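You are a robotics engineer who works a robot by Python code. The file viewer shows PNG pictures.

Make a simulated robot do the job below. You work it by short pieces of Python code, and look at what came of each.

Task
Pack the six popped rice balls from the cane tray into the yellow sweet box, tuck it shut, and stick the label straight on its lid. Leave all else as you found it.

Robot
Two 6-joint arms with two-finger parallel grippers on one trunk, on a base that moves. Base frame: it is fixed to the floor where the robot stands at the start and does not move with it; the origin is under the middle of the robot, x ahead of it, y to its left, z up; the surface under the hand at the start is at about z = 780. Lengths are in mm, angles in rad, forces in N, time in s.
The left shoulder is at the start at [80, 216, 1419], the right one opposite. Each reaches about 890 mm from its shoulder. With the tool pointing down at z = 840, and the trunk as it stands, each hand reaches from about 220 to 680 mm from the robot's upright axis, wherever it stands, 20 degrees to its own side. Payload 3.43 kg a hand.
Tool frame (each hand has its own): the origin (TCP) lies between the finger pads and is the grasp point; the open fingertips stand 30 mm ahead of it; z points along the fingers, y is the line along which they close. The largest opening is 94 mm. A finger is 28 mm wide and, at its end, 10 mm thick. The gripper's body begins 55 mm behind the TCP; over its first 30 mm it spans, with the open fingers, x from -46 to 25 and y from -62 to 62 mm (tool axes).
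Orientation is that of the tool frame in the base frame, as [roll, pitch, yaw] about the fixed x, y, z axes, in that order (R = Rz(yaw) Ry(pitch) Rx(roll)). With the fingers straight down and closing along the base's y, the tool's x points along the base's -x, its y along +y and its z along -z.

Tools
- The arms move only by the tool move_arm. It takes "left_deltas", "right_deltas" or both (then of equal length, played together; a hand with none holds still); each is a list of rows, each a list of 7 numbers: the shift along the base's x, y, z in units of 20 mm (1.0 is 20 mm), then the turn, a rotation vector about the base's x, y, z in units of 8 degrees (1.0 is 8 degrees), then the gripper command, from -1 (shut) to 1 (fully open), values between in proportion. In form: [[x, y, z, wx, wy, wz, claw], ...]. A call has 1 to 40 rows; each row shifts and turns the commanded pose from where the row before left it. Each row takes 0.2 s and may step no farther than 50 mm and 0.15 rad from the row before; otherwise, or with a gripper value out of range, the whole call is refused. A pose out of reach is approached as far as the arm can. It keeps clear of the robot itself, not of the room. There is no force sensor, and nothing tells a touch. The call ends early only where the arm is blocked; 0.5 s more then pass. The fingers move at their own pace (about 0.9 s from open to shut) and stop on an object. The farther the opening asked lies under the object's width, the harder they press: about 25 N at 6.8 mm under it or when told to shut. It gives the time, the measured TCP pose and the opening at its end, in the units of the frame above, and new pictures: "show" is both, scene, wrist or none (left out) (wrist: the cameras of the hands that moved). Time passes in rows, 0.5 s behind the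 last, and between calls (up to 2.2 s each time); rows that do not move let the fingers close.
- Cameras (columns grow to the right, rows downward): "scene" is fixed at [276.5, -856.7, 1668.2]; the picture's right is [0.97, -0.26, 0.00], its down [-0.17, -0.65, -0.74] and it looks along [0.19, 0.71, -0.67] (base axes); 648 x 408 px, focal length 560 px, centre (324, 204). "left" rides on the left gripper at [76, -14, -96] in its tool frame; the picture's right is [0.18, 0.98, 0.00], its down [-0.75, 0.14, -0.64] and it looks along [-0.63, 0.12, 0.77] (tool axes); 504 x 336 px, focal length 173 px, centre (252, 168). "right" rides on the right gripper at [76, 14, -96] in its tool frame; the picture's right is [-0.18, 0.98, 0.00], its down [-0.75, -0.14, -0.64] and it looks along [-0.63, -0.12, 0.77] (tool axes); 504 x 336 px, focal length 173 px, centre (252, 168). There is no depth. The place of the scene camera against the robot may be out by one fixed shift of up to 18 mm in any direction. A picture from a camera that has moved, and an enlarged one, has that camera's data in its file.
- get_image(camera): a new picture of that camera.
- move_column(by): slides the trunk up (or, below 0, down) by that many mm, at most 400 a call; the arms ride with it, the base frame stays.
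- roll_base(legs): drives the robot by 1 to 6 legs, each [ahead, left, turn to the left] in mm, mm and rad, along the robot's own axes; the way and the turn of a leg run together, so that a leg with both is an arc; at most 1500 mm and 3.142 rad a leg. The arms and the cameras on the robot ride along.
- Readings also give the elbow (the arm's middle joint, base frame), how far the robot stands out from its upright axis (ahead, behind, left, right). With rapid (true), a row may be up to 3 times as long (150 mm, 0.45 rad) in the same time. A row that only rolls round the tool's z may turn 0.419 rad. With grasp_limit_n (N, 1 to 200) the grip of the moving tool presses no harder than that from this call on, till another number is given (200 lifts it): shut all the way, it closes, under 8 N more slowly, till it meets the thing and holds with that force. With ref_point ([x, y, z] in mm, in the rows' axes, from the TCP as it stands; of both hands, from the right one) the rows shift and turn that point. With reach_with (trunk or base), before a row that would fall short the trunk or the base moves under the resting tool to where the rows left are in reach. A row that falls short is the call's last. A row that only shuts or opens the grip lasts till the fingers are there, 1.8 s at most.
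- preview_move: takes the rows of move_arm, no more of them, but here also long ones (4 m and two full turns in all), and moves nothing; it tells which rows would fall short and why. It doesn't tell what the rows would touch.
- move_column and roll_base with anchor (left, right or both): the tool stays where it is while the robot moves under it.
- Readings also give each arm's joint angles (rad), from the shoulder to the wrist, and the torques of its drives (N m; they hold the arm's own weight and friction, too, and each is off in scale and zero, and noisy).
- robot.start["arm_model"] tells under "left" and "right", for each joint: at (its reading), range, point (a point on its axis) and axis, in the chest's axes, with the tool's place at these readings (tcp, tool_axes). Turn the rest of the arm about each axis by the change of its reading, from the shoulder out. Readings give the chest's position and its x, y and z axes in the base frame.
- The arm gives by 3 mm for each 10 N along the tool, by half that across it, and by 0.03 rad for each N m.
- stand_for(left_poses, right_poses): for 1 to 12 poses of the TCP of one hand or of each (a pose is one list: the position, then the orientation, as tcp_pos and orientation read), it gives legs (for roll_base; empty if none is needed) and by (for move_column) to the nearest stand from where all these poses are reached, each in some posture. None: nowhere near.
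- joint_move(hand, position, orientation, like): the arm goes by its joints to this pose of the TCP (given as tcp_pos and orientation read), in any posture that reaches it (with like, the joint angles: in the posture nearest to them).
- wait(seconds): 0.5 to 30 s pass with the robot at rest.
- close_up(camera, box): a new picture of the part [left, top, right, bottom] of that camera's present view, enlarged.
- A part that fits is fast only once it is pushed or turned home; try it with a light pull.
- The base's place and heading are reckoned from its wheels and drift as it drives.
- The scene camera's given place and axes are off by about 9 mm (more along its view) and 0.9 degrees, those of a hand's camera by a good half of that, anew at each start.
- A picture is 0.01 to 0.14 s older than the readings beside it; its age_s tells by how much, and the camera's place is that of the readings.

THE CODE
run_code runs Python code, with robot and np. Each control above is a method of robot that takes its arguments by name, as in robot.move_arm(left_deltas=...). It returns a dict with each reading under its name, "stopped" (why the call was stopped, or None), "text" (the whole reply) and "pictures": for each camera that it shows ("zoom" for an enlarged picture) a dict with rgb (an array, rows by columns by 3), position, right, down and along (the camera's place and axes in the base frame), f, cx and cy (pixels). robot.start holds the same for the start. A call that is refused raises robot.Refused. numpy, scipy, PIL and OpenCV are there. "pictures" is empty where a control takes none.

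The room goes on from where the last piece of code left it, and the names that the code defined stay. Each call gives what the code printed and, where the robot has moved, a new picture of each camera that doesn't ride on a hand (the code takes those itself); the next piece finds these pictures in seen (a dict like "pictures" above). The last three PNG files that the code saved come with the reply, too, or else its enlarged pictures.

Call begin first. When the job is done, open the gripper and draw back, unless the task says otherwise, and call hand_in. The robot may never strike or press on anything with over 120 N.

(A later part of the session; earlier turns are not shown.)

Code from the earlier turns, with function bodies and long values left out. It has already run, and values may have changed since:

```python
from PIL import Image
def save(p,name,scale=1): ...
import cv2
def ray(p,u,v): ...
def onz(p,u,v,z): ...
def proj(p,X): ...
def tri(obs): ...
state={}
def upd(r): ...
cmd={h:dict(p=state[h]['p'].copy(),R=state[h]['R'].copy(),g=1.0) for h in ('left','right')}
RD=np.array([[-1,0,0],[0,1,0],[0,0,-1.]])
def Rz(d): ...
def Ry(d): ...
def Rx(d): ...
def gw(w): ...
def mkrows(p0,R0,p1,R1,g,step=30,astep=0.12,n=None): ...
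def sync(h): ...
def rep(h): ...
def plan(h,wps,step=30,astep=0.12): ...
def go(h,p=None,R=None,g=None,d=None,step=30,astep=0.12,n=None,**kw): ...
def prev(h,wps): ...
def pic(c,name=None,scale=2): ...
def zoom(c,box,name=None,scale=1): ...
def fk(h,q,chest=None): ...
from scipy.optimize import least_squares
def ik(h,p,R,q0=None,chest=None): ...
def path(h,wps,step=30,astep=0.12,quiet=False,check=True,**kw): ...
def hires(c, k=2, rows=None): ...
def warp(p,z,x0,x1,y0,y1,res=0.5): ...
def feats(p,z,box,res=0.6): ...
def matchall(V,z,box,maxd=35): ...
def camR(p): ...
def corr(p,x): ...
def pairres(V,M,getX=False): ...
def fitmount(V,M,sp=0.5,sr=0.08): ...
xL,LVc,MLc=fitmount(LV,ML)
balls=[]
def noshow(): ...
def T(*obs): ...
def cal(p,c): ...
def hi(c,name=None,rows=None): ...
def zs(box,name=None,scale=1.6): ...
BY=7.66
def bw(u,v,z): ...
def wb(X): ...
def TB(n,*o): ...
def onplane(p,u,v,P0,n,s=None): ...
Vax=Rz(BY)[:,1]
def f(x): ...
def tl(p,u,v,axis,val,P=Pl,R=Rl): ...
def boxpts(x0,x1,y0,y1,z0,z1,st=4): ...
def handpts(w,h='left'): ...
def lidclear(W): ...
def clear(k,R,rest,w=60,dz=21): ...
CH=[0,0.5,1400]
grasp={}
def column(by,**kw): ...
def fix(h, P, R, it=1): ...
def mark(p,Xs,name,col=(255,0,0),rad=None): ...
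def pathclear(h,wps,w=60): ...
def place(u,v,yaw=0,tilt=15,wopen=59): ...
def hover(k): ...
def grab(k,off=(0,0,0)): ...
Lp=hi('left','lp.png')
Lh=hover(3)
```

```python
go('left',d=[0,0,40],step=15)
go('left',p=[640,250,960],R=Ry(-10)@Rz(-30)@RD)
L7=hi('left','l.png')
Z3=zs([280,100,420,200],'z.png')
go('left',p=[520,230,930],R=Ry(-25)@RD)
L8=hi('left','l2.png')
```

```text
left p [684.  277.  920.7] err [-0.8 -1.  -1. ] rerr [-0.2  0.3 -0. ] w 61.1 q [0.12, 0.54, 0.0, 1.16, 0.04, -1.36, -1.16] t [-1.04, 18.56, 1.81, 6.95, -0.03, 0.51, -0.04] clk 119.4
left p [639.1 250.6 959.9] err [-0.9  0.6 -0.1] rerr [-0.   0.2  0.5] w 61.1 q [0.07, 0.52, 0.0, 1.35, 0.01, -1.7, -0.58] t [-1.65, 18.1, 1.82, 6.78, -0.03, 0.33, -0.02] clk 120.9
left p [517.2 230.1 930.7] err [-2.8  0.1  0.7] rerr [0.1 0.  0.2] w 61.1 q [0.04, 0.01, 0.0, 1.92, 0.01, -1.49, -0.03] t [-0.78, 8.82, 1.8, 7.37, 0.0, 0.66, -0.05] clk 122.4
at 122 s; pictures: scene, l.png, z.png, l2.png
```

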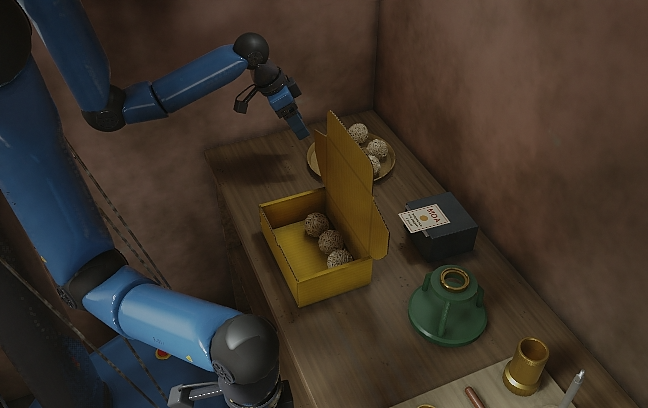

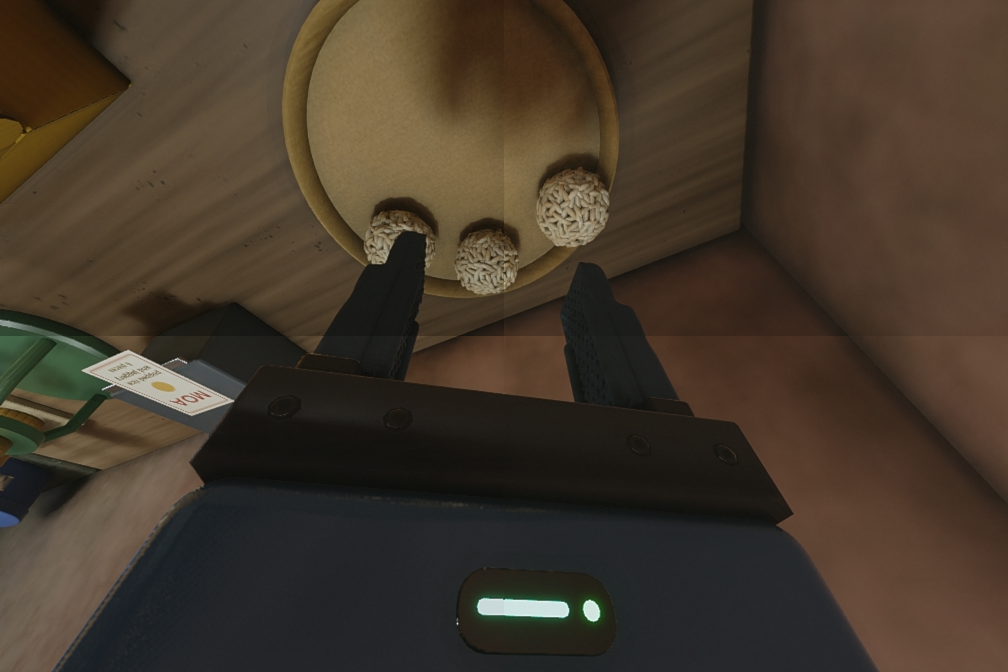

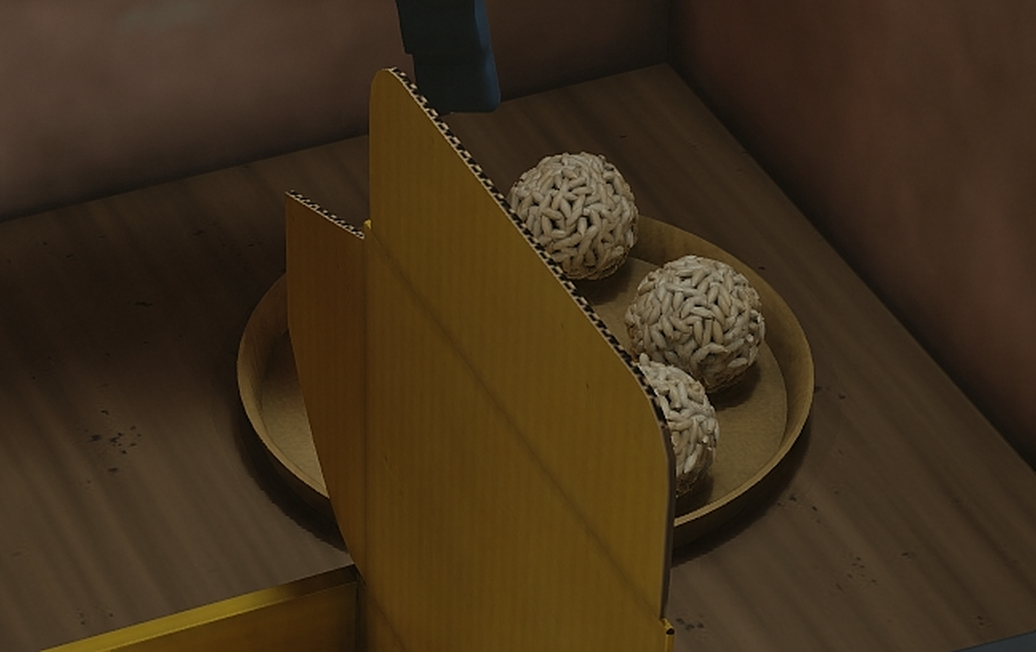

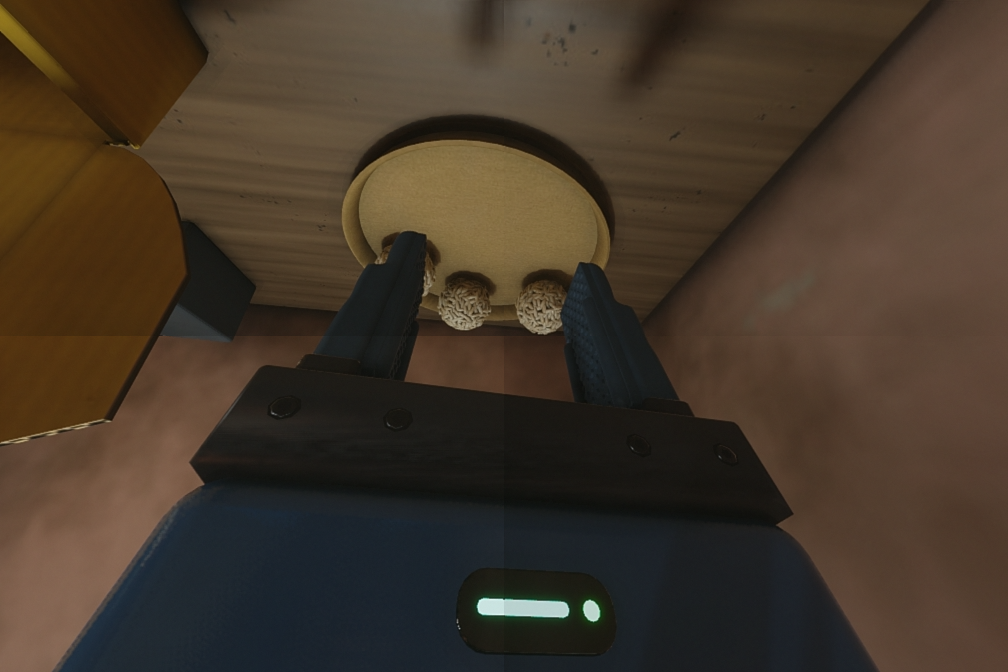

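```python
b3=T((L7,573,207),(Z3,573,215),(Lh,509,190)); b4=T((L7,486,261),(Z3,695,322),(Lh,457,306),(L8,464,304)); print(b3,b4)
b5=onz(L7,401,241,807.5); print(b5)
rim=[(L7,283,100),(L7,619,120),(L7,460,297),(L8,342,212),(L8,612,235),(L8,460,139),(Z3,237,370),(Z3,815,380),(Z3,700,520),(Lh,440,352),(Lh,552,175)]
def f(x): return [np.linalg.norm(onplane(p,u,v,[0,0,800.5],np.array([0,0,1.]))[:2]-x[:2])-x[2] for p,u,v in rim]
s=least_squares(f,[651,221,110]); print('rim',s.x,s.fun); TC=s.x[:2]
balls[3][:2]=b3[0][:2]; balls[4][:2]=b4[0][:2]; balls[5][:2]=b5[:2]
def clear(k,R,rest,w=61,dz=21):
    c=np.r_[balls[k][:2],807.5]; P=c-R[:,2]*dz; F,Bd=handpts(w); W=F@R.T+P
    cb=min([np.linalg.norm(W-np.r_[balls[j][:2],807],axis=1).min()-26.5 for j in rest]+[99])
    rr=np.linalg.norm(W[:,:2]-TC,axis=1); zz=W[:,2]
    cr=min(np.hypot(rr-r0,zz-z0).min() for r0,z0 in[(100,784),(103,790),(106,795),(108,801),(112,801)])
    return cb,cr,lidclear(np.vstack([W,Bd@R.T+P])),P
def plangrasp(k,rest):
    best=[]
    for tilt in (0,6,12,20):
      for yaw in range(-130,70,5):
        R=Ry(-tilt)@Rz(yaw)@RD; cb,cr,cl,P=clear(k,R,rest)
        best.append((min(cb,cr,cl-15,9)-abs(yaw)*0.005,tilt,yaw,cb,cr,cl,P,R))
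    best.sort(key=lambda a:-a[0])
    for b in best:
        q,e=ik('left',b[6],b[7],q0=[0,0.4,0,1.2,0,-1.6,np.radians(b[2])],chest=CH)
        if e<0.5 and q[3]>0.35: break
    grasp[k]=b; print(k,np.round(b[:6],1),b[6],np.round(q,2).tolist())
plangrasp(3,[4,5]);plangrasp(5,[4]);plangrasp(4,[])
```

```text
(array([698.1, 298.4, 810.4]), [array([1.3, 0.1]), array([-0.4,  0.9]), array([-0.7,  1.5])]) (array([723.7, 220.1, 808.3]), [array([0.8, 1.6]), array([1.3, 0.2]), array([-3.2,  1. ]), array([ 1.7, -0.7])])
[680.9 164.4 807.5]
rim [655.3 224.3 111.6] [-1.8  0.7 -0.1  0.2  1.2 -0.9  0.5  0.2  2.7 -1.3 -1.3]
3 [  8.   20.  -90.   38.1   8.5 140.5] [690.9 298.4 827.2] [0.15, 0.65, 0.0, 0.67, 0.06, -0.98, -1.75]
5 [  8.6  20.  -80.    9.   17.7  31.8] [673.7 164.4 827.2] [-0.1, 0.54, 0.0, 0.86, -0.04, -1.06, -1.28]
4 [ 9.  20.   0.  99.  12.6 76.2] [716.5 220.1 827.2] [0.01, 0.82, 0.0, 0.35, 0.0, -0.82, -0.01]
at 122 s; pictures: none, as the robot has not moved
```

```python
c0=T((LVc[3],851,162),(LVc[2],430,384),(L7,742,230))[0]; c1=onz(LVc[2],878,183,780); c2=onz(LVc[4],707,355,780); print(c0,c1,c2,wb(c0),wb(c1),wb(c2))
for tilt in (10,15,20):
  for yaw in (40,50,60,70,80):
    R=Ry(-tilt)@Rz(yaw)@RD; cb,cr,cl,P=clear(3,R,[4,5]); q,e=ik('left',P,R,q0=[0,0.4,0,1.2,0,-1.6,1],chest=CH); print(tilt,yaw,round(cb,1),round(cr,1),round(cl),round(e,1),round(q[3],2))
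```

```text
[775.1 433.8 793.6] [300.2 379.8 780. ] [852.6 -13.6 780. ] [358.7 454.7 793.6] [-119.2  464.4  780. ] [375.8   0.9 780. ]
10 40 13.0 0.3 115 6.5 0.22
10 50 15.2 0.4 120 6.5 0.22
10 60 19.5 0.5 120 6.5 0.22
10 70 25.4 3.1 124 6.5 0.22
10 80 32.3 3.2 134 6.5 0.22
15 40 12.9 0.4 107 0.0 0.47
15 50 15.2 0.5 112 0.0 0.47
15 60 19.6 0.4 113 0.0 0.47
15 70 25.5 1.1 116 0.0 0.47
15 80 32.4 6.0 124 0.0 0.47
20 40 12.7 0.7 101 0.0 0.67
20 50 15.1 0.8 104 0.0 0.67
20 60 19.6 0.6 107 0.0 0.67
20 70 25.6 1.2 108 0.0 0.67
20 80 32.5 5.0 115 0.0 0.67
at 122 s; pictures: none, as the robot has not moved
```

```python
R=Ry(-20)@Rz(90)@RD; cb,cr,cl,P=clear(3,R,[4,5]); grasp[3]=(0,20,90,cb,cr,cl,P,R); print(cb,cr,cl,P)
wps=[dict(p=[660,280,930],R=Ry(-20)@RD),dict(p=P+[0,0,90],R=R),dict(p=P+[0,0,50],g=gw(62))]
print(pathclear('left',wps)); path('left',wps)
Lh=hi('left'); mark(Lh,[np.r_[balls[k][:2],808] for k in (3,4,5)],'l.png',rad=26)
```

```text
38.13916032241109 8.485205621286646 127.02764997584794 [690.9 298.4 827.2]
64.14455380403318
left p [690.  298.4 875.5] err [-0.9 -0.  -1.7] rerr [-0.1  0.1  0.3] w 61.1 q [0.15, 0.58, 0.0, 0.95, 0.06, -1.19, 1.41] t [-0.82, 18.74, 1.9, 7.43, 0.06, 0.39, -0.06] clk 127.1
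at 127 s; pictures: scene, l.png
```

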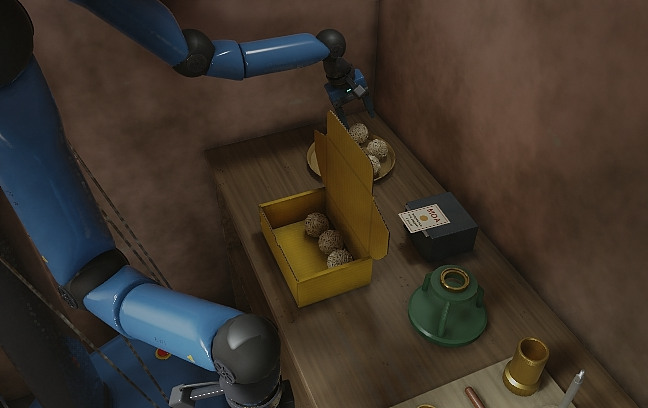

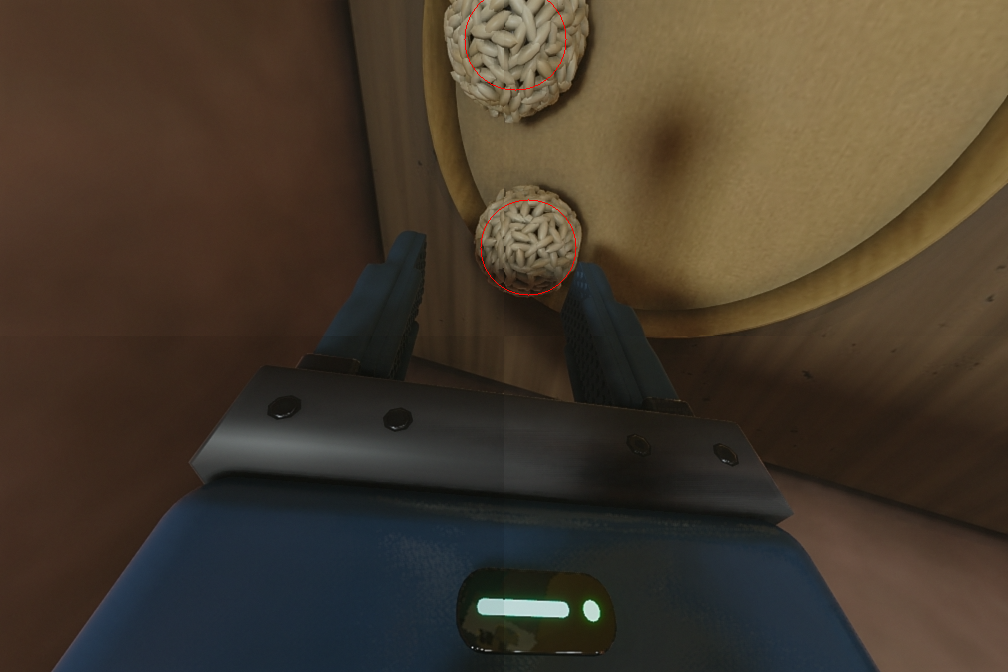

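```python
def grab(k,off=(0,0,0)):
    b=grasp[k]; P,R=b[6]+off,b[7]
    go('left',p=P-R[:,2]*42,quiet=True); e=cmd['left']['p']-state['left']['p']; e[2]=0
    go('left',p=P+e+[0,0,1.5],step=12)
    go('left',g=-1,n=1,grasp_limit_n=5,quiet=True); go('left',n=2,quiet=True)
    go('left',d=[0,0,70],step=15)
    return pic('left','lb.png')
grab(3,(0,-1,0.5))
go('left',p=[640,260,930],R=Ry(-15)@Rz(10)@RD)
place(-26,-62,tilt=5)
Lp=hi('left','lp.png')
```

```text
left p [690.8 296.7 827.9] err [-0.7 -0.2 -1.3] rerr [-0.2  0.1  0.3] w 61.1 q [0.15, 0.64, 0.0, 0.69, 0.06, -0.99, 1.4] t [-1.01, 18.69, 1.85, 6.89, -0.02, 0.37, 0.0] clk 128.9
left p [689.6 297.1 897.4] err [-1.9  0.2 -1.8] rerr [-0.2  0.1  0.3] w 50.8 q [0.15, 0.57, 0.0, 1.04, 0.05, -1.27, 1.42] t [-0.89, 19.45, 1.76, 7.2, 0.02, 0.59, -0.07] clk 132.2
left p [637.9 259.8 929.9] err [-2.1 -0.2 -0.1] rerr [-0.2  0.   0.3] w 50.8 q [0.09, 0.44, 0.0, 1.36, 0.02, -1.54, 0.1] t [-0.6, 17.22, 1.88, 6.93, -0.04, 0.43, -0.04] clk 135.2
lid clearance 26.9
left p [ 462.3 -129.5  833.3] err [-0.5  0.3  0.1] rerr [-0.1  0.1 -0.1] w 50.8 q [-0.76, 0.44, 0.0, 1.08, -0.07, -1.47, 0.9] t [-1.35, 16.34, 1.78, 7.13, -0.19, 0.08, -0.01] clk 142.1
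left p [ 477.3 -127.3  925.4] err [-1.4  0.1  0.4] rerr [-0.2  0.1 -0.1] w 58.7 q [-0.74, 0.47, 0.0, 1.33, -0.06, -1.74, 0.86] t [-1.21, 17.04, 1.8, 6.63, -0.19, 0.13, 0.01] clk 145.4
at 145 s; pictures: scene, lb.png, lp.png
```

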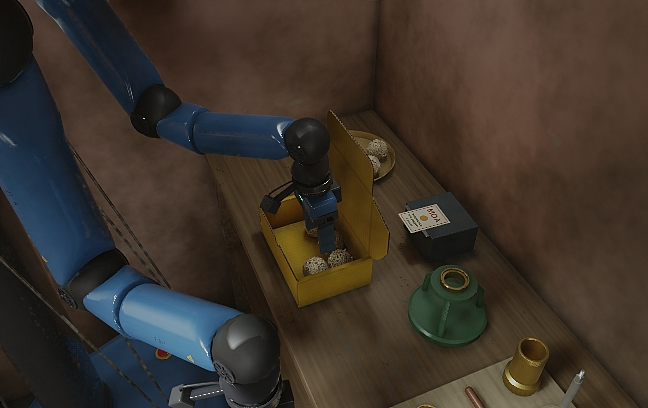

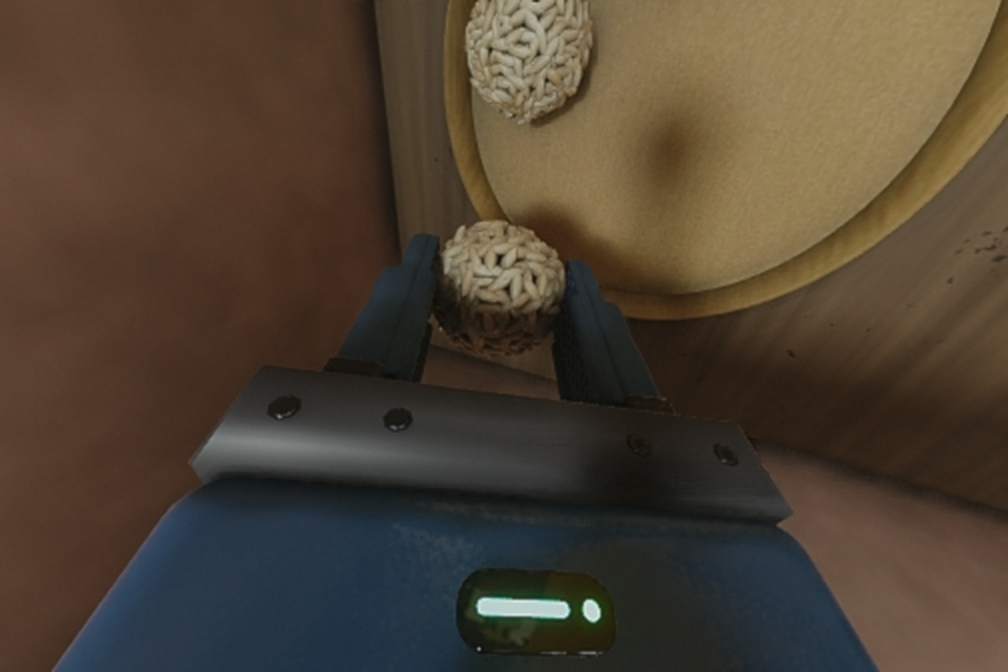

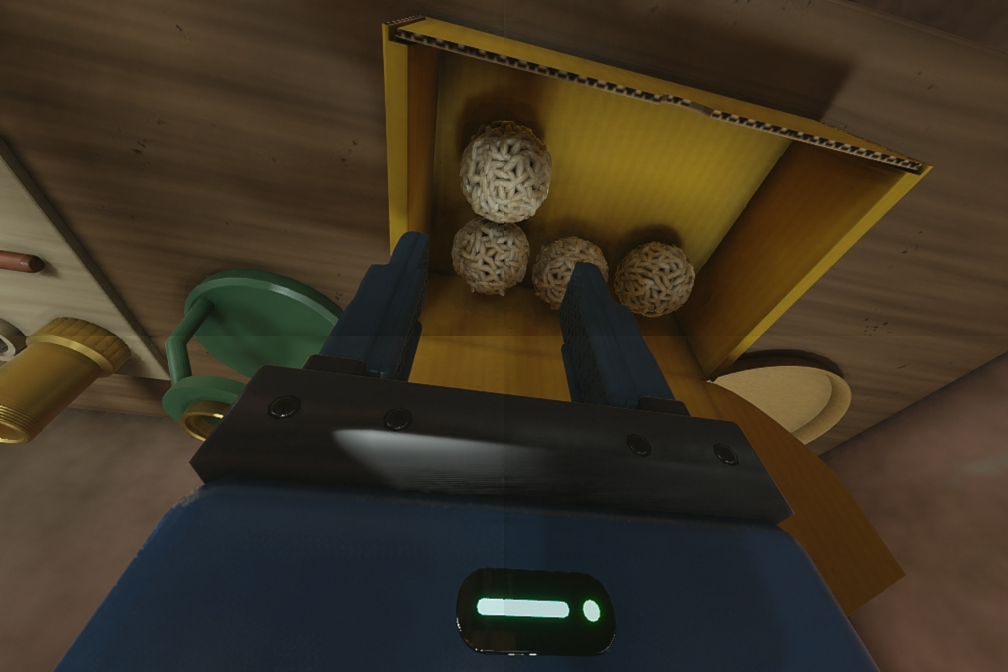

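```python
def hover(k,ks):
    b=grasp[k]; P,R=b[6],b[7]
    wps=[dict(p=[455,cmd['left']['p'][1],930]),dict(p=[455,230,930]),dict(p=[P[0]-20,max(P[1],225),915],R=R),dict(p=P-R[:,2]*60,g=gw(62))]
    m=pathclear('left',wps+[dict(p=P)]); print('lid clearance',round(m,1)); assert m>8
    path('left',wps)
    Lh=hi('left'); mark(Lh,[np.r_[balls[j][:2],808] for j in ks],'l.png',rad=26); return Lh
Lh=hover(5,[4,5])
```

```text
lid clearance 28.9
left p [651.8 163.5 883.9] err [-1.4 -0.9  0.3] rerr [0.1 0.1 0.3] w 61.7 q [-0.1, 0.43, 0.0, 1.22, -0.04, -1.31, -1.28] t [-0.7, 16.01, 1.79, 7.47, -0.07, 0.39, -0.06] clk 151.7
at 152 s; pictures: scene, l.png
```

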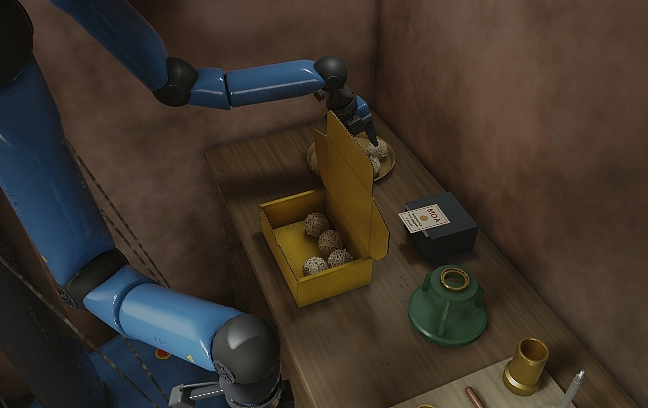

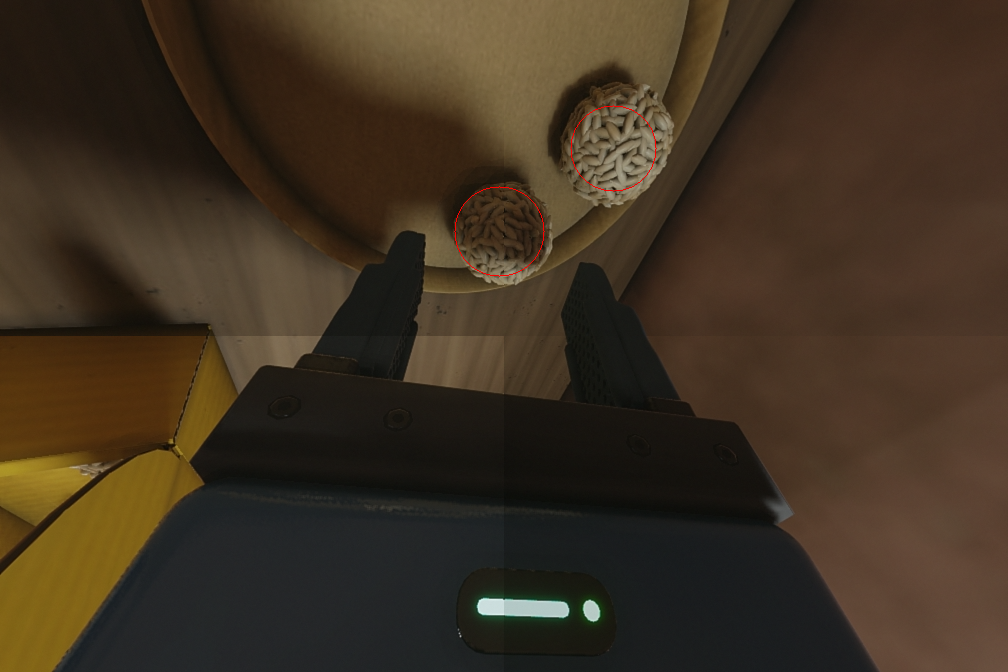

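```python
o=onz(Lh,503,233,807.5)-np.r_[balls[5][:2],807.5]; print(o, onz(Lh,617,144,807.5))
grab(5,o)
go('left',p=[650,230,925],R=Ry(-15)@Rz(-40)@RD)
place(-26,62,tilt=5)
Lp=hi('left','lp.png')
Lh=hover(4,[4])
```

```text
[ 2.7 -0.8  0. ] [725.3 222.6 807.5]
left p [675.4 162.2 829.1] err [-1.5 -0.2  0.4] rerr [0.1 0.1 0.3] w 61.7 q [-0.1, 0.55, 0.0, 0.84, -0.04, -1.05, -1.27] t [-0.73, 17.63, 1.81, 6.6, -0.13, 0.53, -0.09] clk 153.9
left p [675.7 162.2 897.8] err [-1.2 -0.2 -0.9] rerr [0.1 0.1 0.3] w 51.7 q [-0.1, 0.51, 0.0, 1.14, -0.04, -1.31, -1.28] t [-1.18, 18.23, 1.83, 7.3, -0.16, 0.38, -0.02] clk 157.4
left p [649.  229.1 924.5] err [-1.  -0.9 -0.5] rerr [-0.2  0.2  0.4] w 51.7 q [0.03, 0.47, 0.0, 1.3, 0.01, -1.52, -0.72] t [-1.19, 16.97, 1.87, 7.15, -0.15, 0.3, 0.0] clk 158.9
lid clearance 30.9
left p [443.1  -6.8 833.1] err [-0.7 -0.5 -0.6] rerr [ 0.   0.2 -0.1] w 51.7 q [-0.57, 0.16, 0.0, 1.49, -0.05, -1.59, 0.7] t [-1.22, 11.83, 1.81, 7.13, -0.16, 0.1, 0.01] clk 165.1
left p [460.9  -4.9 923.4] err [-1.2 -0.4 -1.6] rerr [ 0.   0.2 -0.1] w 58.8 q [-0.55, 0.22, 0.0, 1.7, -0.05, -1.85, 0.66] t [-1.45, 12.66, 1.82, 6.51, -0.21, 0.1, 0.01] clk 168.6
lid clearance 31.7
left p [695.7 218.9 882.6] err [-0.3 -1.2 -1. ] rerr [-0.3  0.1  0. ] w 61.9 q [0.01, 0.58, 0.0, 0.98, 0.0, -1.21, -0.01] t [-1.45, 18.48, 1.83, 7.35, -0.11, 0.35, 0.0] clk 172.9
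at 173 s; pictures: scene, lb.png, lp.png, l.png
```

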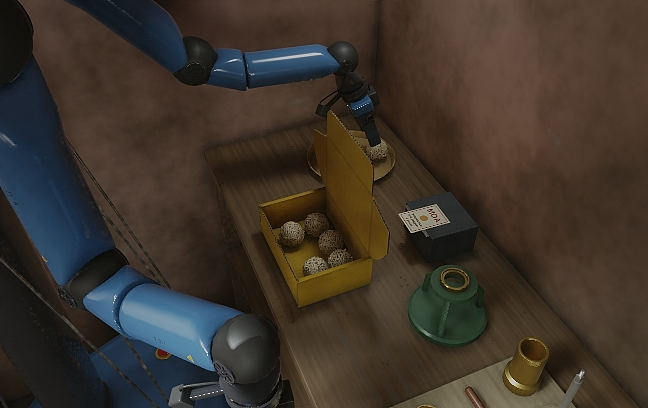

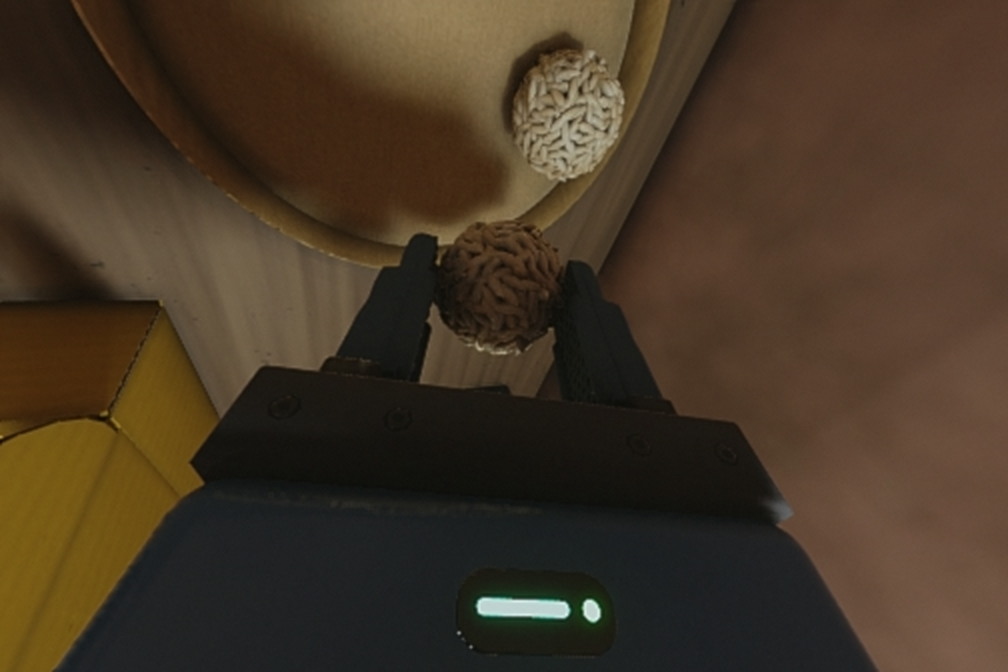

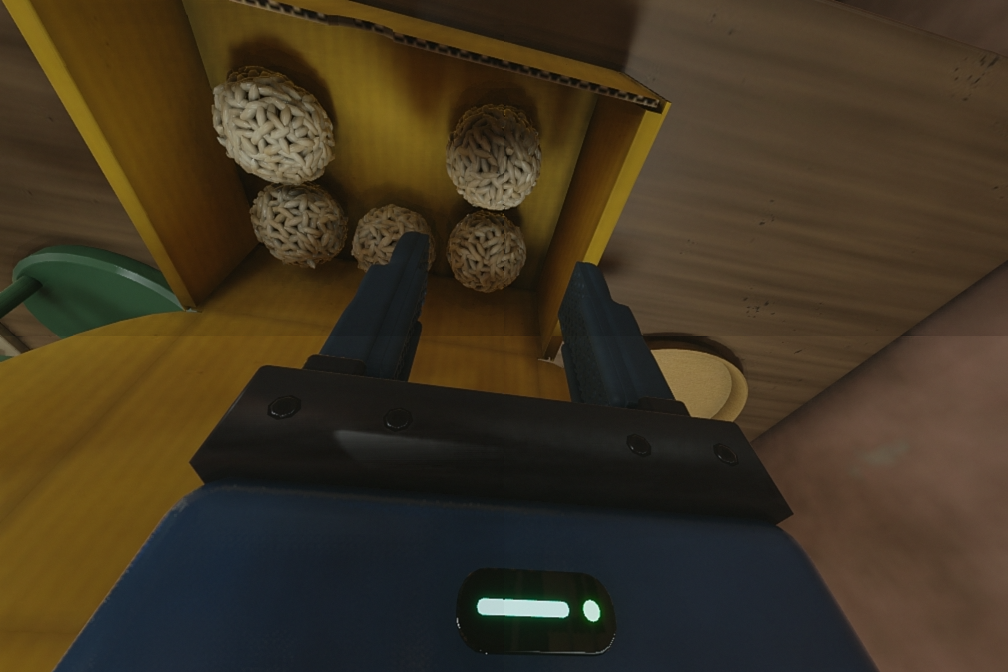

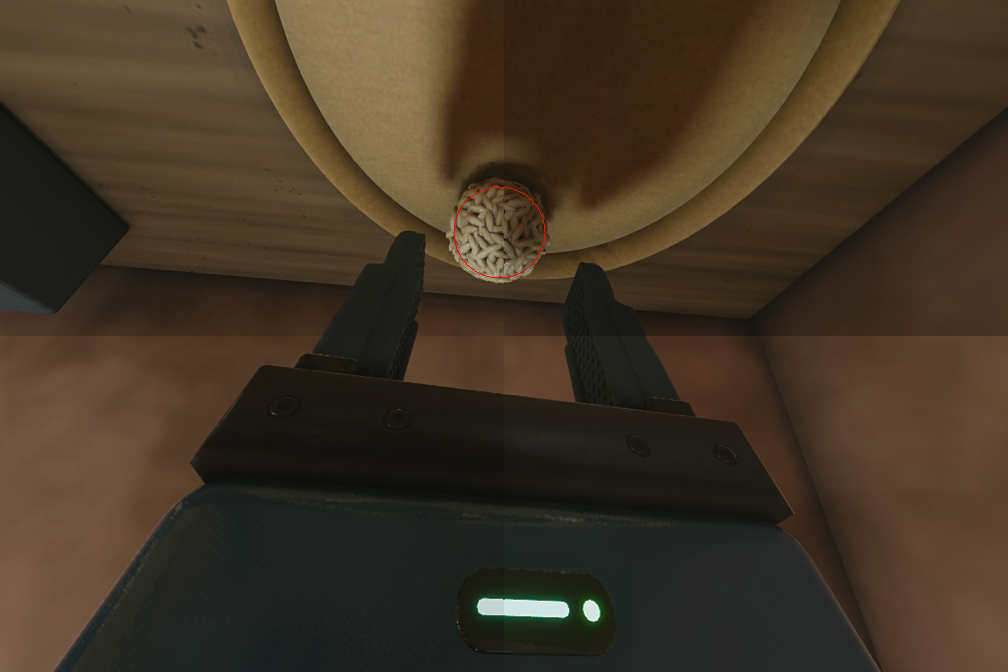

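```python
grab(4)
place(-26,0,yaw=-40,tilt=2,wopen=58)
go('left',p=bw(-10,20,940),R=Rz(BY)@Ry(-12)@RD)
Lp=hi('left','lp.png')
Z4=zs([250,180,410,315],'z.png')
```

```text
left p [716.5 220.  827.1] err [-0.5 -0.9 -1.6] rerr [-0.4  0.1  0. ] w 61.9 q [0.01, 0.81, 0.0, 0.37, 0.01, -0.83, -0.01] t [-1.27, 20.21, 1.83, 6.39, -0.11, 0.35, 0.0] clk 174.9
left p [716.  221.  897.8] err [-1.   0.1 -0.9] rerr [-0.3  0.1  0. ] w 52.4 q [0.01, 0.65, 0.0, 0.89, 0.01, -1.2, -0.01] t [-1.11, 20.44, 1.84, 6.98, -0.07, 0.54, -0.02] clk 178.4
lid clearance 22.8
left p [451.5 -67.4 830.8] err [-2.3  0.  -1.2] rerr [-0.1  0.1  0. ] w 52.4 q [-0.66, 0.31, 0.0, 1.28, -0.02, -1.57, 0.09] t [-0.43, 12.63, 1.83, 5.89, -0.2, 0.01, -0.01] clk 185.5
left p [469.3 -66.8 924.2] err [-1.1 -0.9 -0.8] rerr [-0.1  0.1  0. ] w 57.4 q [-0.64, 0.35, 0.0, 1.51, -0.02, -1.84, 0.07] t [-0.6, 15.15, 1.77, 6.52, -0.17, 0.14, -0.06] clk 189.0
left p [465.8 -47.  938.6] err [-1.9 -0.9 -1.4] rerr [0.2 0.3 0. ] w 57.4 q [-0.66, 0.26, 0.0, 1.68, -0.15, -1.79, 0.75] t [-0.9, 13.62, 1.84, 6.48, -0.18, 0.17, -0.05] clk 190.7
at 191 s; pictures: scene, lb.png, lp.png, z.png
```

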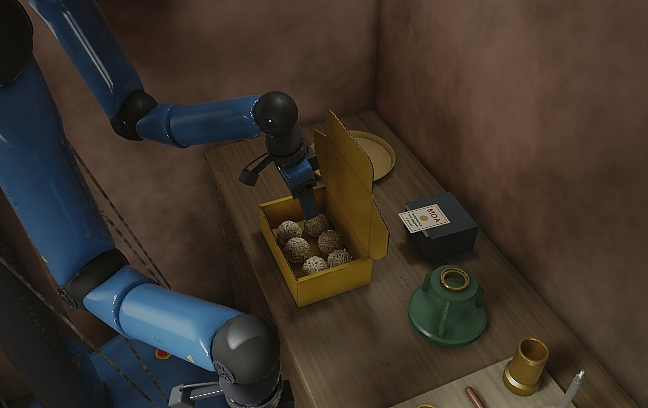

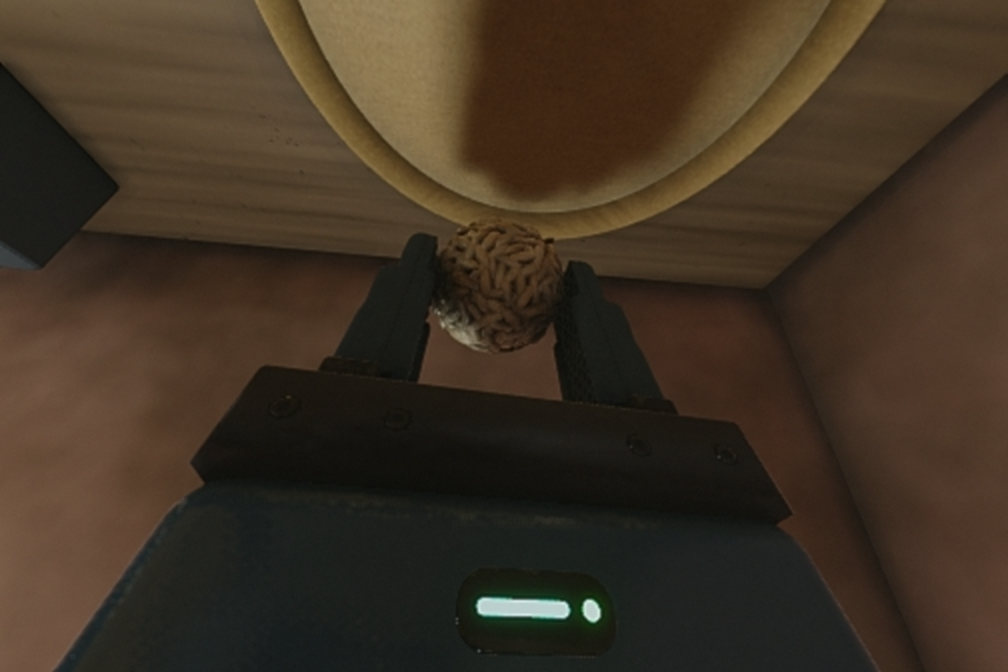

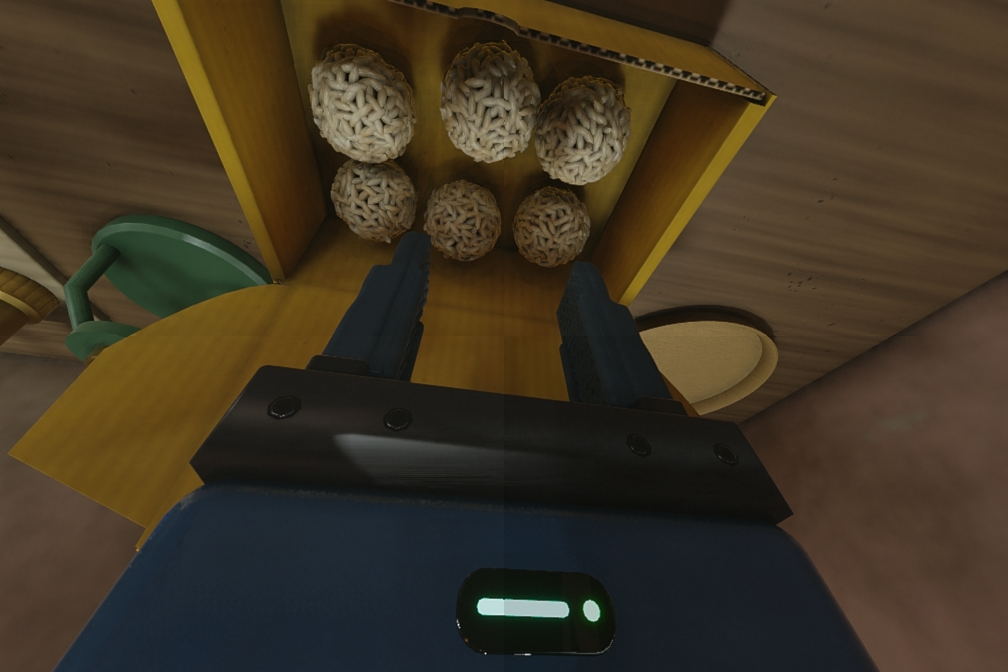

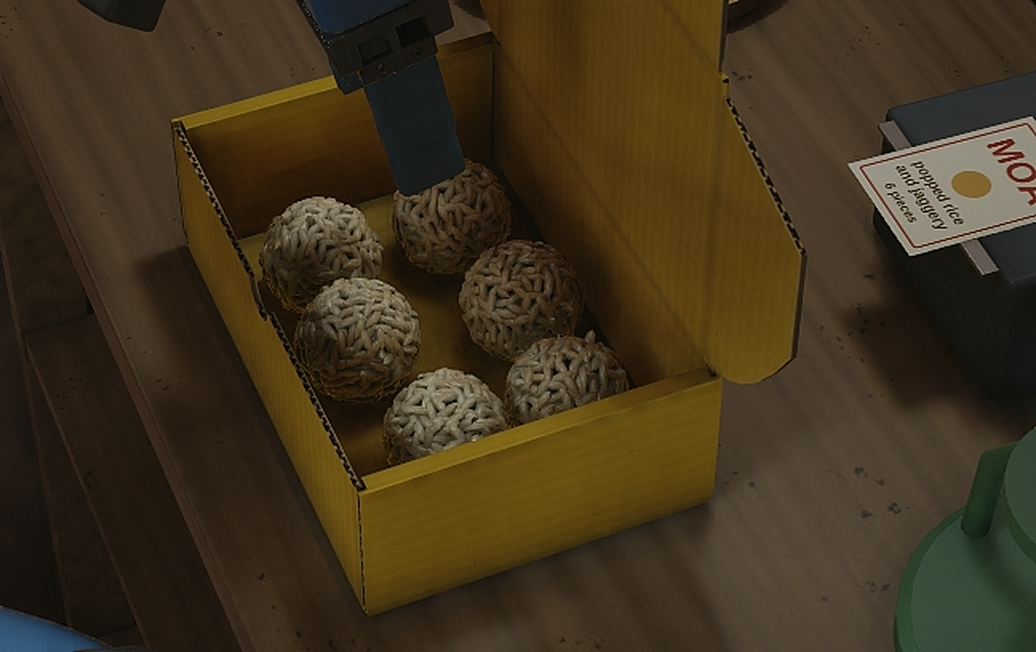

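```python
for a,b in [((489,101),(357,339)),((582,130),(321,255)),((362,103),(446,426)),((374,200),(567,392)),((462,220),(520,300)),((551,227),(452,215))]:
    X,r=T((Lp,*a),(Z4,*b)); print(wb(X),r)
for n,uv in dict(FL=(172,121),FR=(364,492),BR=(721,379)).items(): print(n,wb(onz(Z4,uv[0]/1.6,uv[1]/1.6,858)))
print(wb(onz(Lp,777,96,858)),wb(onz(Lp,273,281,858)), 'front wall in/out', wb(onz(Lp,640,66,858)),wb(onz(Lp,642,58,858)))
```

```text
[-35.6   5.9 807. ] [array([-0.3,  2.2]), array([-1.3,  0.7])]
[-32.   60.1 806.8] [array([-0.5,  2.1]), array([-1.2,  0.7])]
[-22.1 -60.2 812.6] [array([0.3, 4.4]), array([-2.5,  1.6])]
[ 34.6 -60.2 809.6] [array([0.1, 0.7]), array([-0.4,  0.4])]
[ 38.8  -1.2 807.5] [array([0. , 0.5]), array([-0.3,  0.4])]
[ 32.8  62.  805.2] [array([0. , 0.5]), array([-0.2,  0.4])]
FL [-77.7 116.4 858. ]
FR [ -76.2 -115.1  858. ]
BR [  76.  -117.5  858. ]
[-77.5 118.7 858. ] [  74.8 -115.5  858. ] front wall in/out [-75.8  60.6 858. ] [-78.1  60.2 858. ]
at 191 s; pictures: none, as the robot has not moved
```

```python
go('left',p=bw(-30,100,940),R=Rz(BY)@Ry(-15)@RD)
column(100)
go('left',p=bw(-10,130,1010),R=Rz(BY)@Ry(-30)@RD); W1=hi('left','w1.png')
go('left',p=bw(76,215,1060),R=Rz(BY-90)@RD,g=gw(30)); W2=hi('left','w2.png')
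```

```text
left p [435.7  27.9 939.9] err [-1.5 -2.6 -0.1] rerr [-0.3  0.3 -0.1] w 57.4 q [-0.57, 0.05, 0.0, 1.94, -0.16, -1.79, 0.65] t [-1.61, 9.76, 1.85, 6.54, -0.34, 0.19, 0.03] clk 191.9
chest [0.3, 0.2, 1501.9] None [ 436.6   28.6 1038.8] [ 299.8 -491.2 1023.5]
left p [ 454.    62.5 1012.1] err [ 0.9 -0.4  2.1] rerr [ 0.1 -0.2  0.2] w 57.4 q [-0.55, -0.09, 0.0, 1.94, -0.33, -1.44, 0.66] t [-1.58, 6.69, 1.82, 7.04, -0.55, 0.61, 0.04] clk 194.7
left p [ 527.1  156.7 1062. ] err [ 0.1 -1.9  2. ] rerr [-0.6 -0.1 -0.1] w 29.8 q [-0.13, 0.31, 0.0, 1.7, 0.01, -2.0, -1.31] t [-1.49, 14.16, 1.84, 6.22, -0.15, 0.09, 0.03] clk 197.9
at 198 s; pictures: scene, w1.png, w2.png
```

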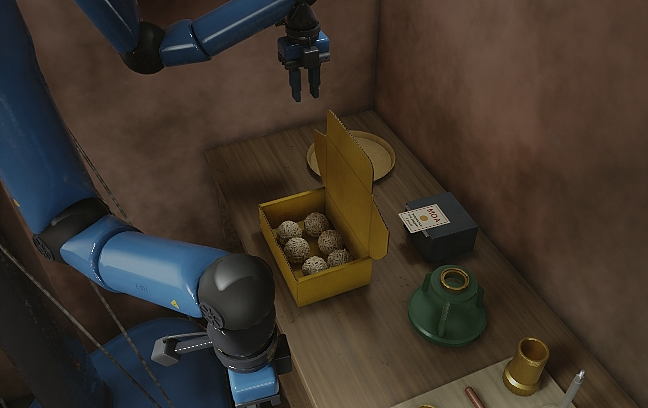

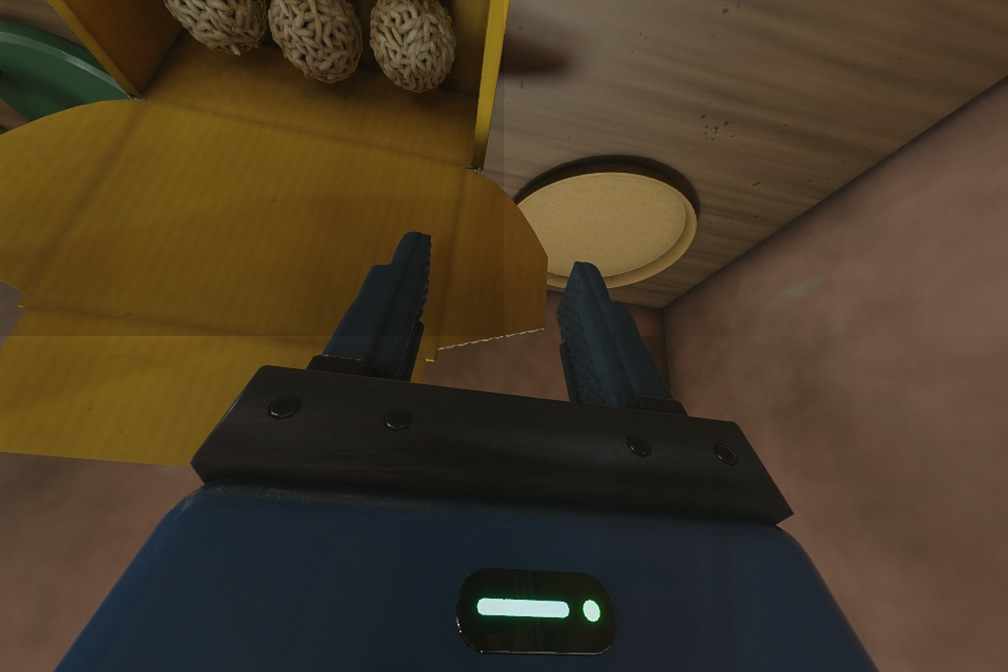

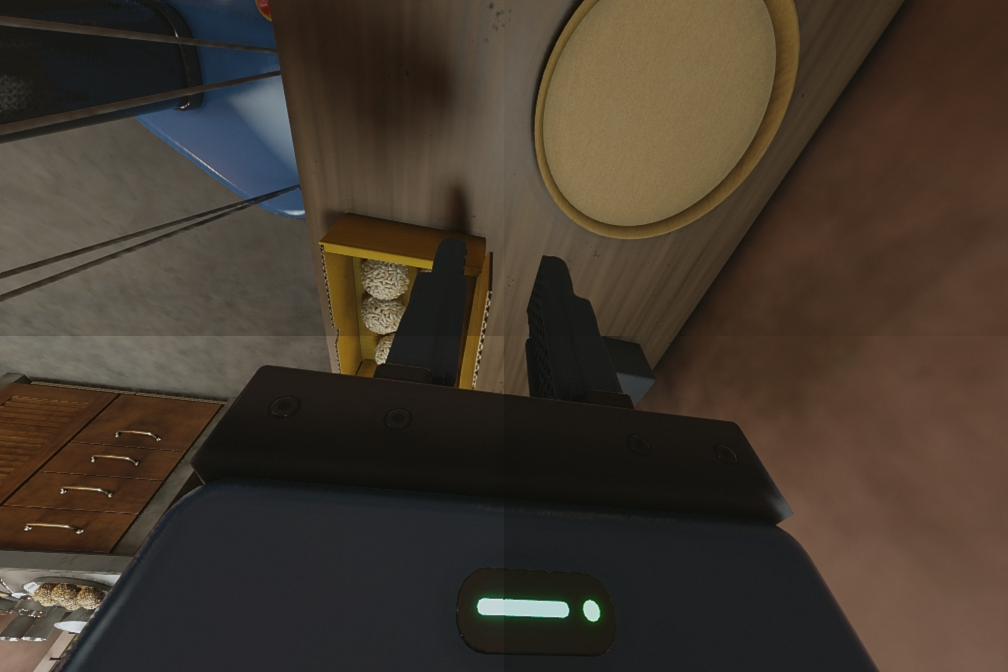

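```python
def warpP(p,O,ex,ey,xr,yr,res=0.4,grid=20):
    xs=np.arange(xr[0],xr[1],res); ys=np.arange(yr[0],yr[1],res)
    X,Y=np.meshgrid(xs,ys)
    d=np.array(O)+X[...,None]*ex+Y[...,None]*ey-np.array(p['position'])
    zc=d@np.array(p['along']); zc=np.where(zc<1,1e-3,zc)
    u=p['cx']+p['f']*(d@np.array(p['right']))/zc; v=p['cy']+p['f']*(d@np.array(p['down']))/zc
    im=cv2.remap(np.asarray(p['rgb']),(u-0.5).astype(np.float32),(v-0.5).astype(np.float32),cv2.INTER_CUBIC)
    im=np.clip(im*1.5,0,255).astype(np.uint8)
    if grid:
        for a in np.arange(np.ceil(xr[0]/grid)*grid,xr[1],grid):
            for b in np.arange(np.ceil(yr[0]/grid)*grid,yr[1],grid): cv2.circle(im,(int((a-xr[0])/res),int((b-yr[0])/res)),1,(0,255,255),-1)
            cv2.putText(im,str(int(a)),(int((a-xr[0])/res)-10,12),0,0.35,(0,255,255))
        for b in np.arange(np.ceil(yr[0]/grid)*grid,yr[1],grid): cv2.putText(im,str(int(b)),(0,int((b-yr[0])/res)+4),0,0.35,(0,255,255))
    return im
Image.fromarray(warpP(W1,bw(74,0,858),Vax,np.array([0,0,1.]),(-190,190),(-30,235))).save('w.png')
Zw=cal(zoom('left',[205,110,289,200]),'left'); save(Zw,'zw.png',2)
TB('tip top',(W1,544,329),(W2,491,291)); TB('tip low',(W1,548,257),(W2,492,253))
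```

```text
tip top world [535.8 114.7 975.1] box [ 78.9 170.3 975.1] [array([-0.6,  0.3]), array([-0.2, -0.7])]
tip low world [535.5 114.1 920.7] box [ 78.5 169.8 920.7] [array([-1.5,  0.8]), array([-0.6, -1.5])]
at 198 s; pictures: w.png, zw.png
```

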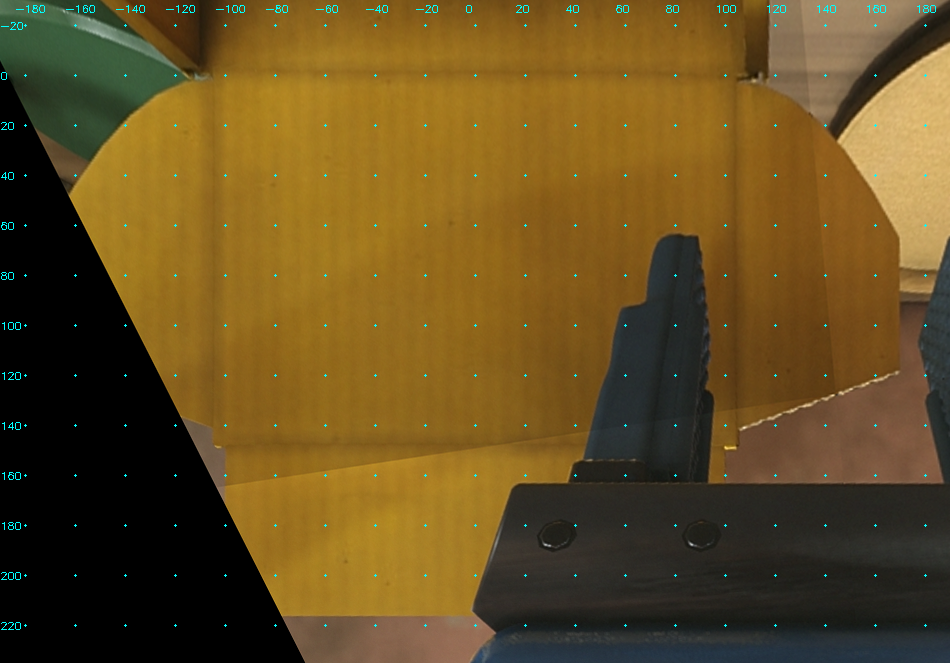

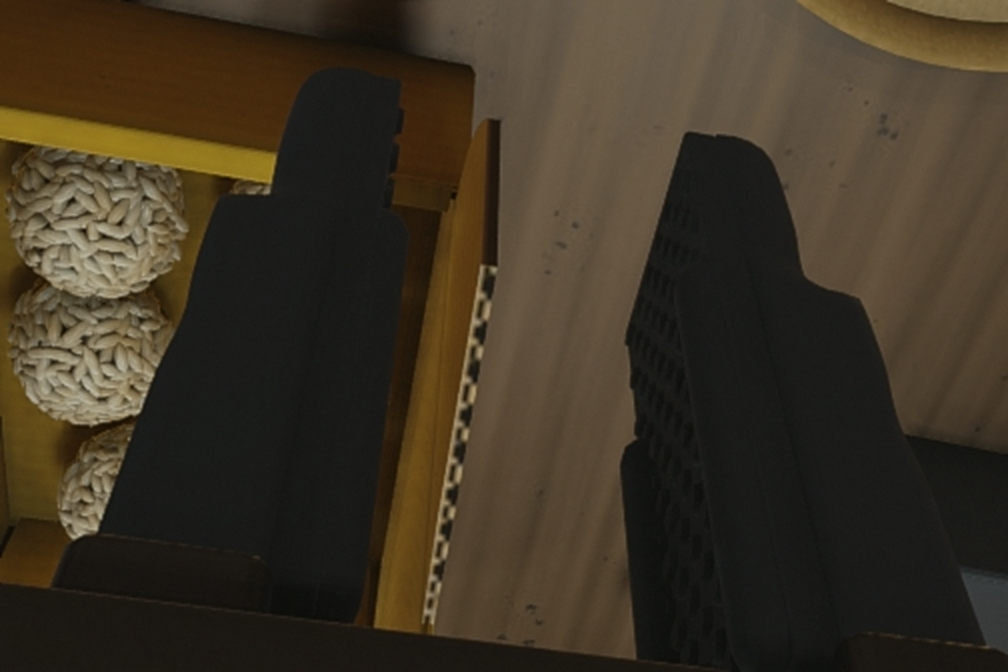

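```python
for uv,z in [((481,265),976),((497,266),976),((424,622),997),((436,623),997),((484,120),921),((499,121),921),((473,67),781)]:
    print(wb(onz(Zw,uv[0]/2,uv[1]/2,z)))
print('finger inner', [tl(Zw,*uv,2,30,state['left']['p'],state['left']['R']) for uv in [(400,80),(686,132)]],state['left']['w'])
```

```text
[ 77. 170. 976.]
[ 79.7 170.3 976. ]
[ 77.6 102.  997. ]
[ 79.9 102.2 997. ]
[ 76.4 169.  921. ]
[ 79.5 169.4 921. ]
[ 78.5 116.  781. ]
finger inner [array([ 14.6, -15.7,  30. ]), array([14.5, 16. , 30. ])] 29.8
at 198 s; pictures: none, as the robot has not moved
```

```python
HU=77.3; HV=105.0
def wingpose(side,th,r=58,z=975,lean=35,back=0,phi=0,tan=0):
    s=1 if side=='left' else -1
    Rw=Rz(s*(th-90)); R=Rw@Ry(-lean)@RD
    p=np.array([0,s*HV,z-857.])+Rw@np.array([-r,-s*tan,0])-R[:,2]*back
    Rl_=Ry(-phi); p=Rl_@p+[HU,0,857]; R=Rl_@R
    return dict(p=bw(*p),R=Rz(BY)@R)
print(wb(wingpose('left',0)['p']),wb(wingpose('left',90)['p']),wb(wingpose('left',90,tan=10)['p']),wb(wingpose('right',0)['p']),wb(wingpose('right',90,phi=45)['p']))
path('left',[wingpose('left',0,back=60)])
print(wb(state['left']['p']))
path('left',[wingpose('left',0)],step=12)
print(wb(state['left']['p']))
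go('left',g=gw(5),n=4,grasp_limit_n=5)
p=hi('left','l.png'); Z=zs([280,60,420,200],'z.png')
```

```text
[ 77.3 163.  975. ] [ 19.3 105.  975. ] [ 19.3  95.  975. ] [  77.3 -163.   975. ] [ -47.2 -105.   899.4]
left p [ 530.   140.2 1025.8] err [-0.6 -1.2  1.7] rerr [-0. -0.  0.] w 29.8 q [0.09, 0.23, 0.0, 1.57, 0.62, -1.74, -1.4] t [-1.6, 12.07, 1.78, 6.97, 0.47, 0.04, 0.03] clk 199.6
[  76.6  196.3 1025.8]
left p [535.3 105.2 974.5] err [ 0.1 -2.  -0.5] rerr [0.2 0.  0. ] w 29.8 q [0.01, 0.23, 0.0, 1.41, 0.61, -1.56, -1.43] t [-1.44, 12.26, 1.82, 7.08, 0.52, 0.1, 0.01] clk 201.2
[ 77.1 161.  974.5]
left p [535.6 105.  974.3] err [ 0.4 -2.2 -0.7] rerr [-0.3  0.2 -0. ] w 7.1 q [0.02, 0.24, 0.0, 1.4, 0.61, -1.56, -1.43] t [-1.02, 13.72, 1.86, 7.26, 0.74, 0.19, 0.0] clk 203.7
at 204 s; pictures: scene, l.png, z.png
```

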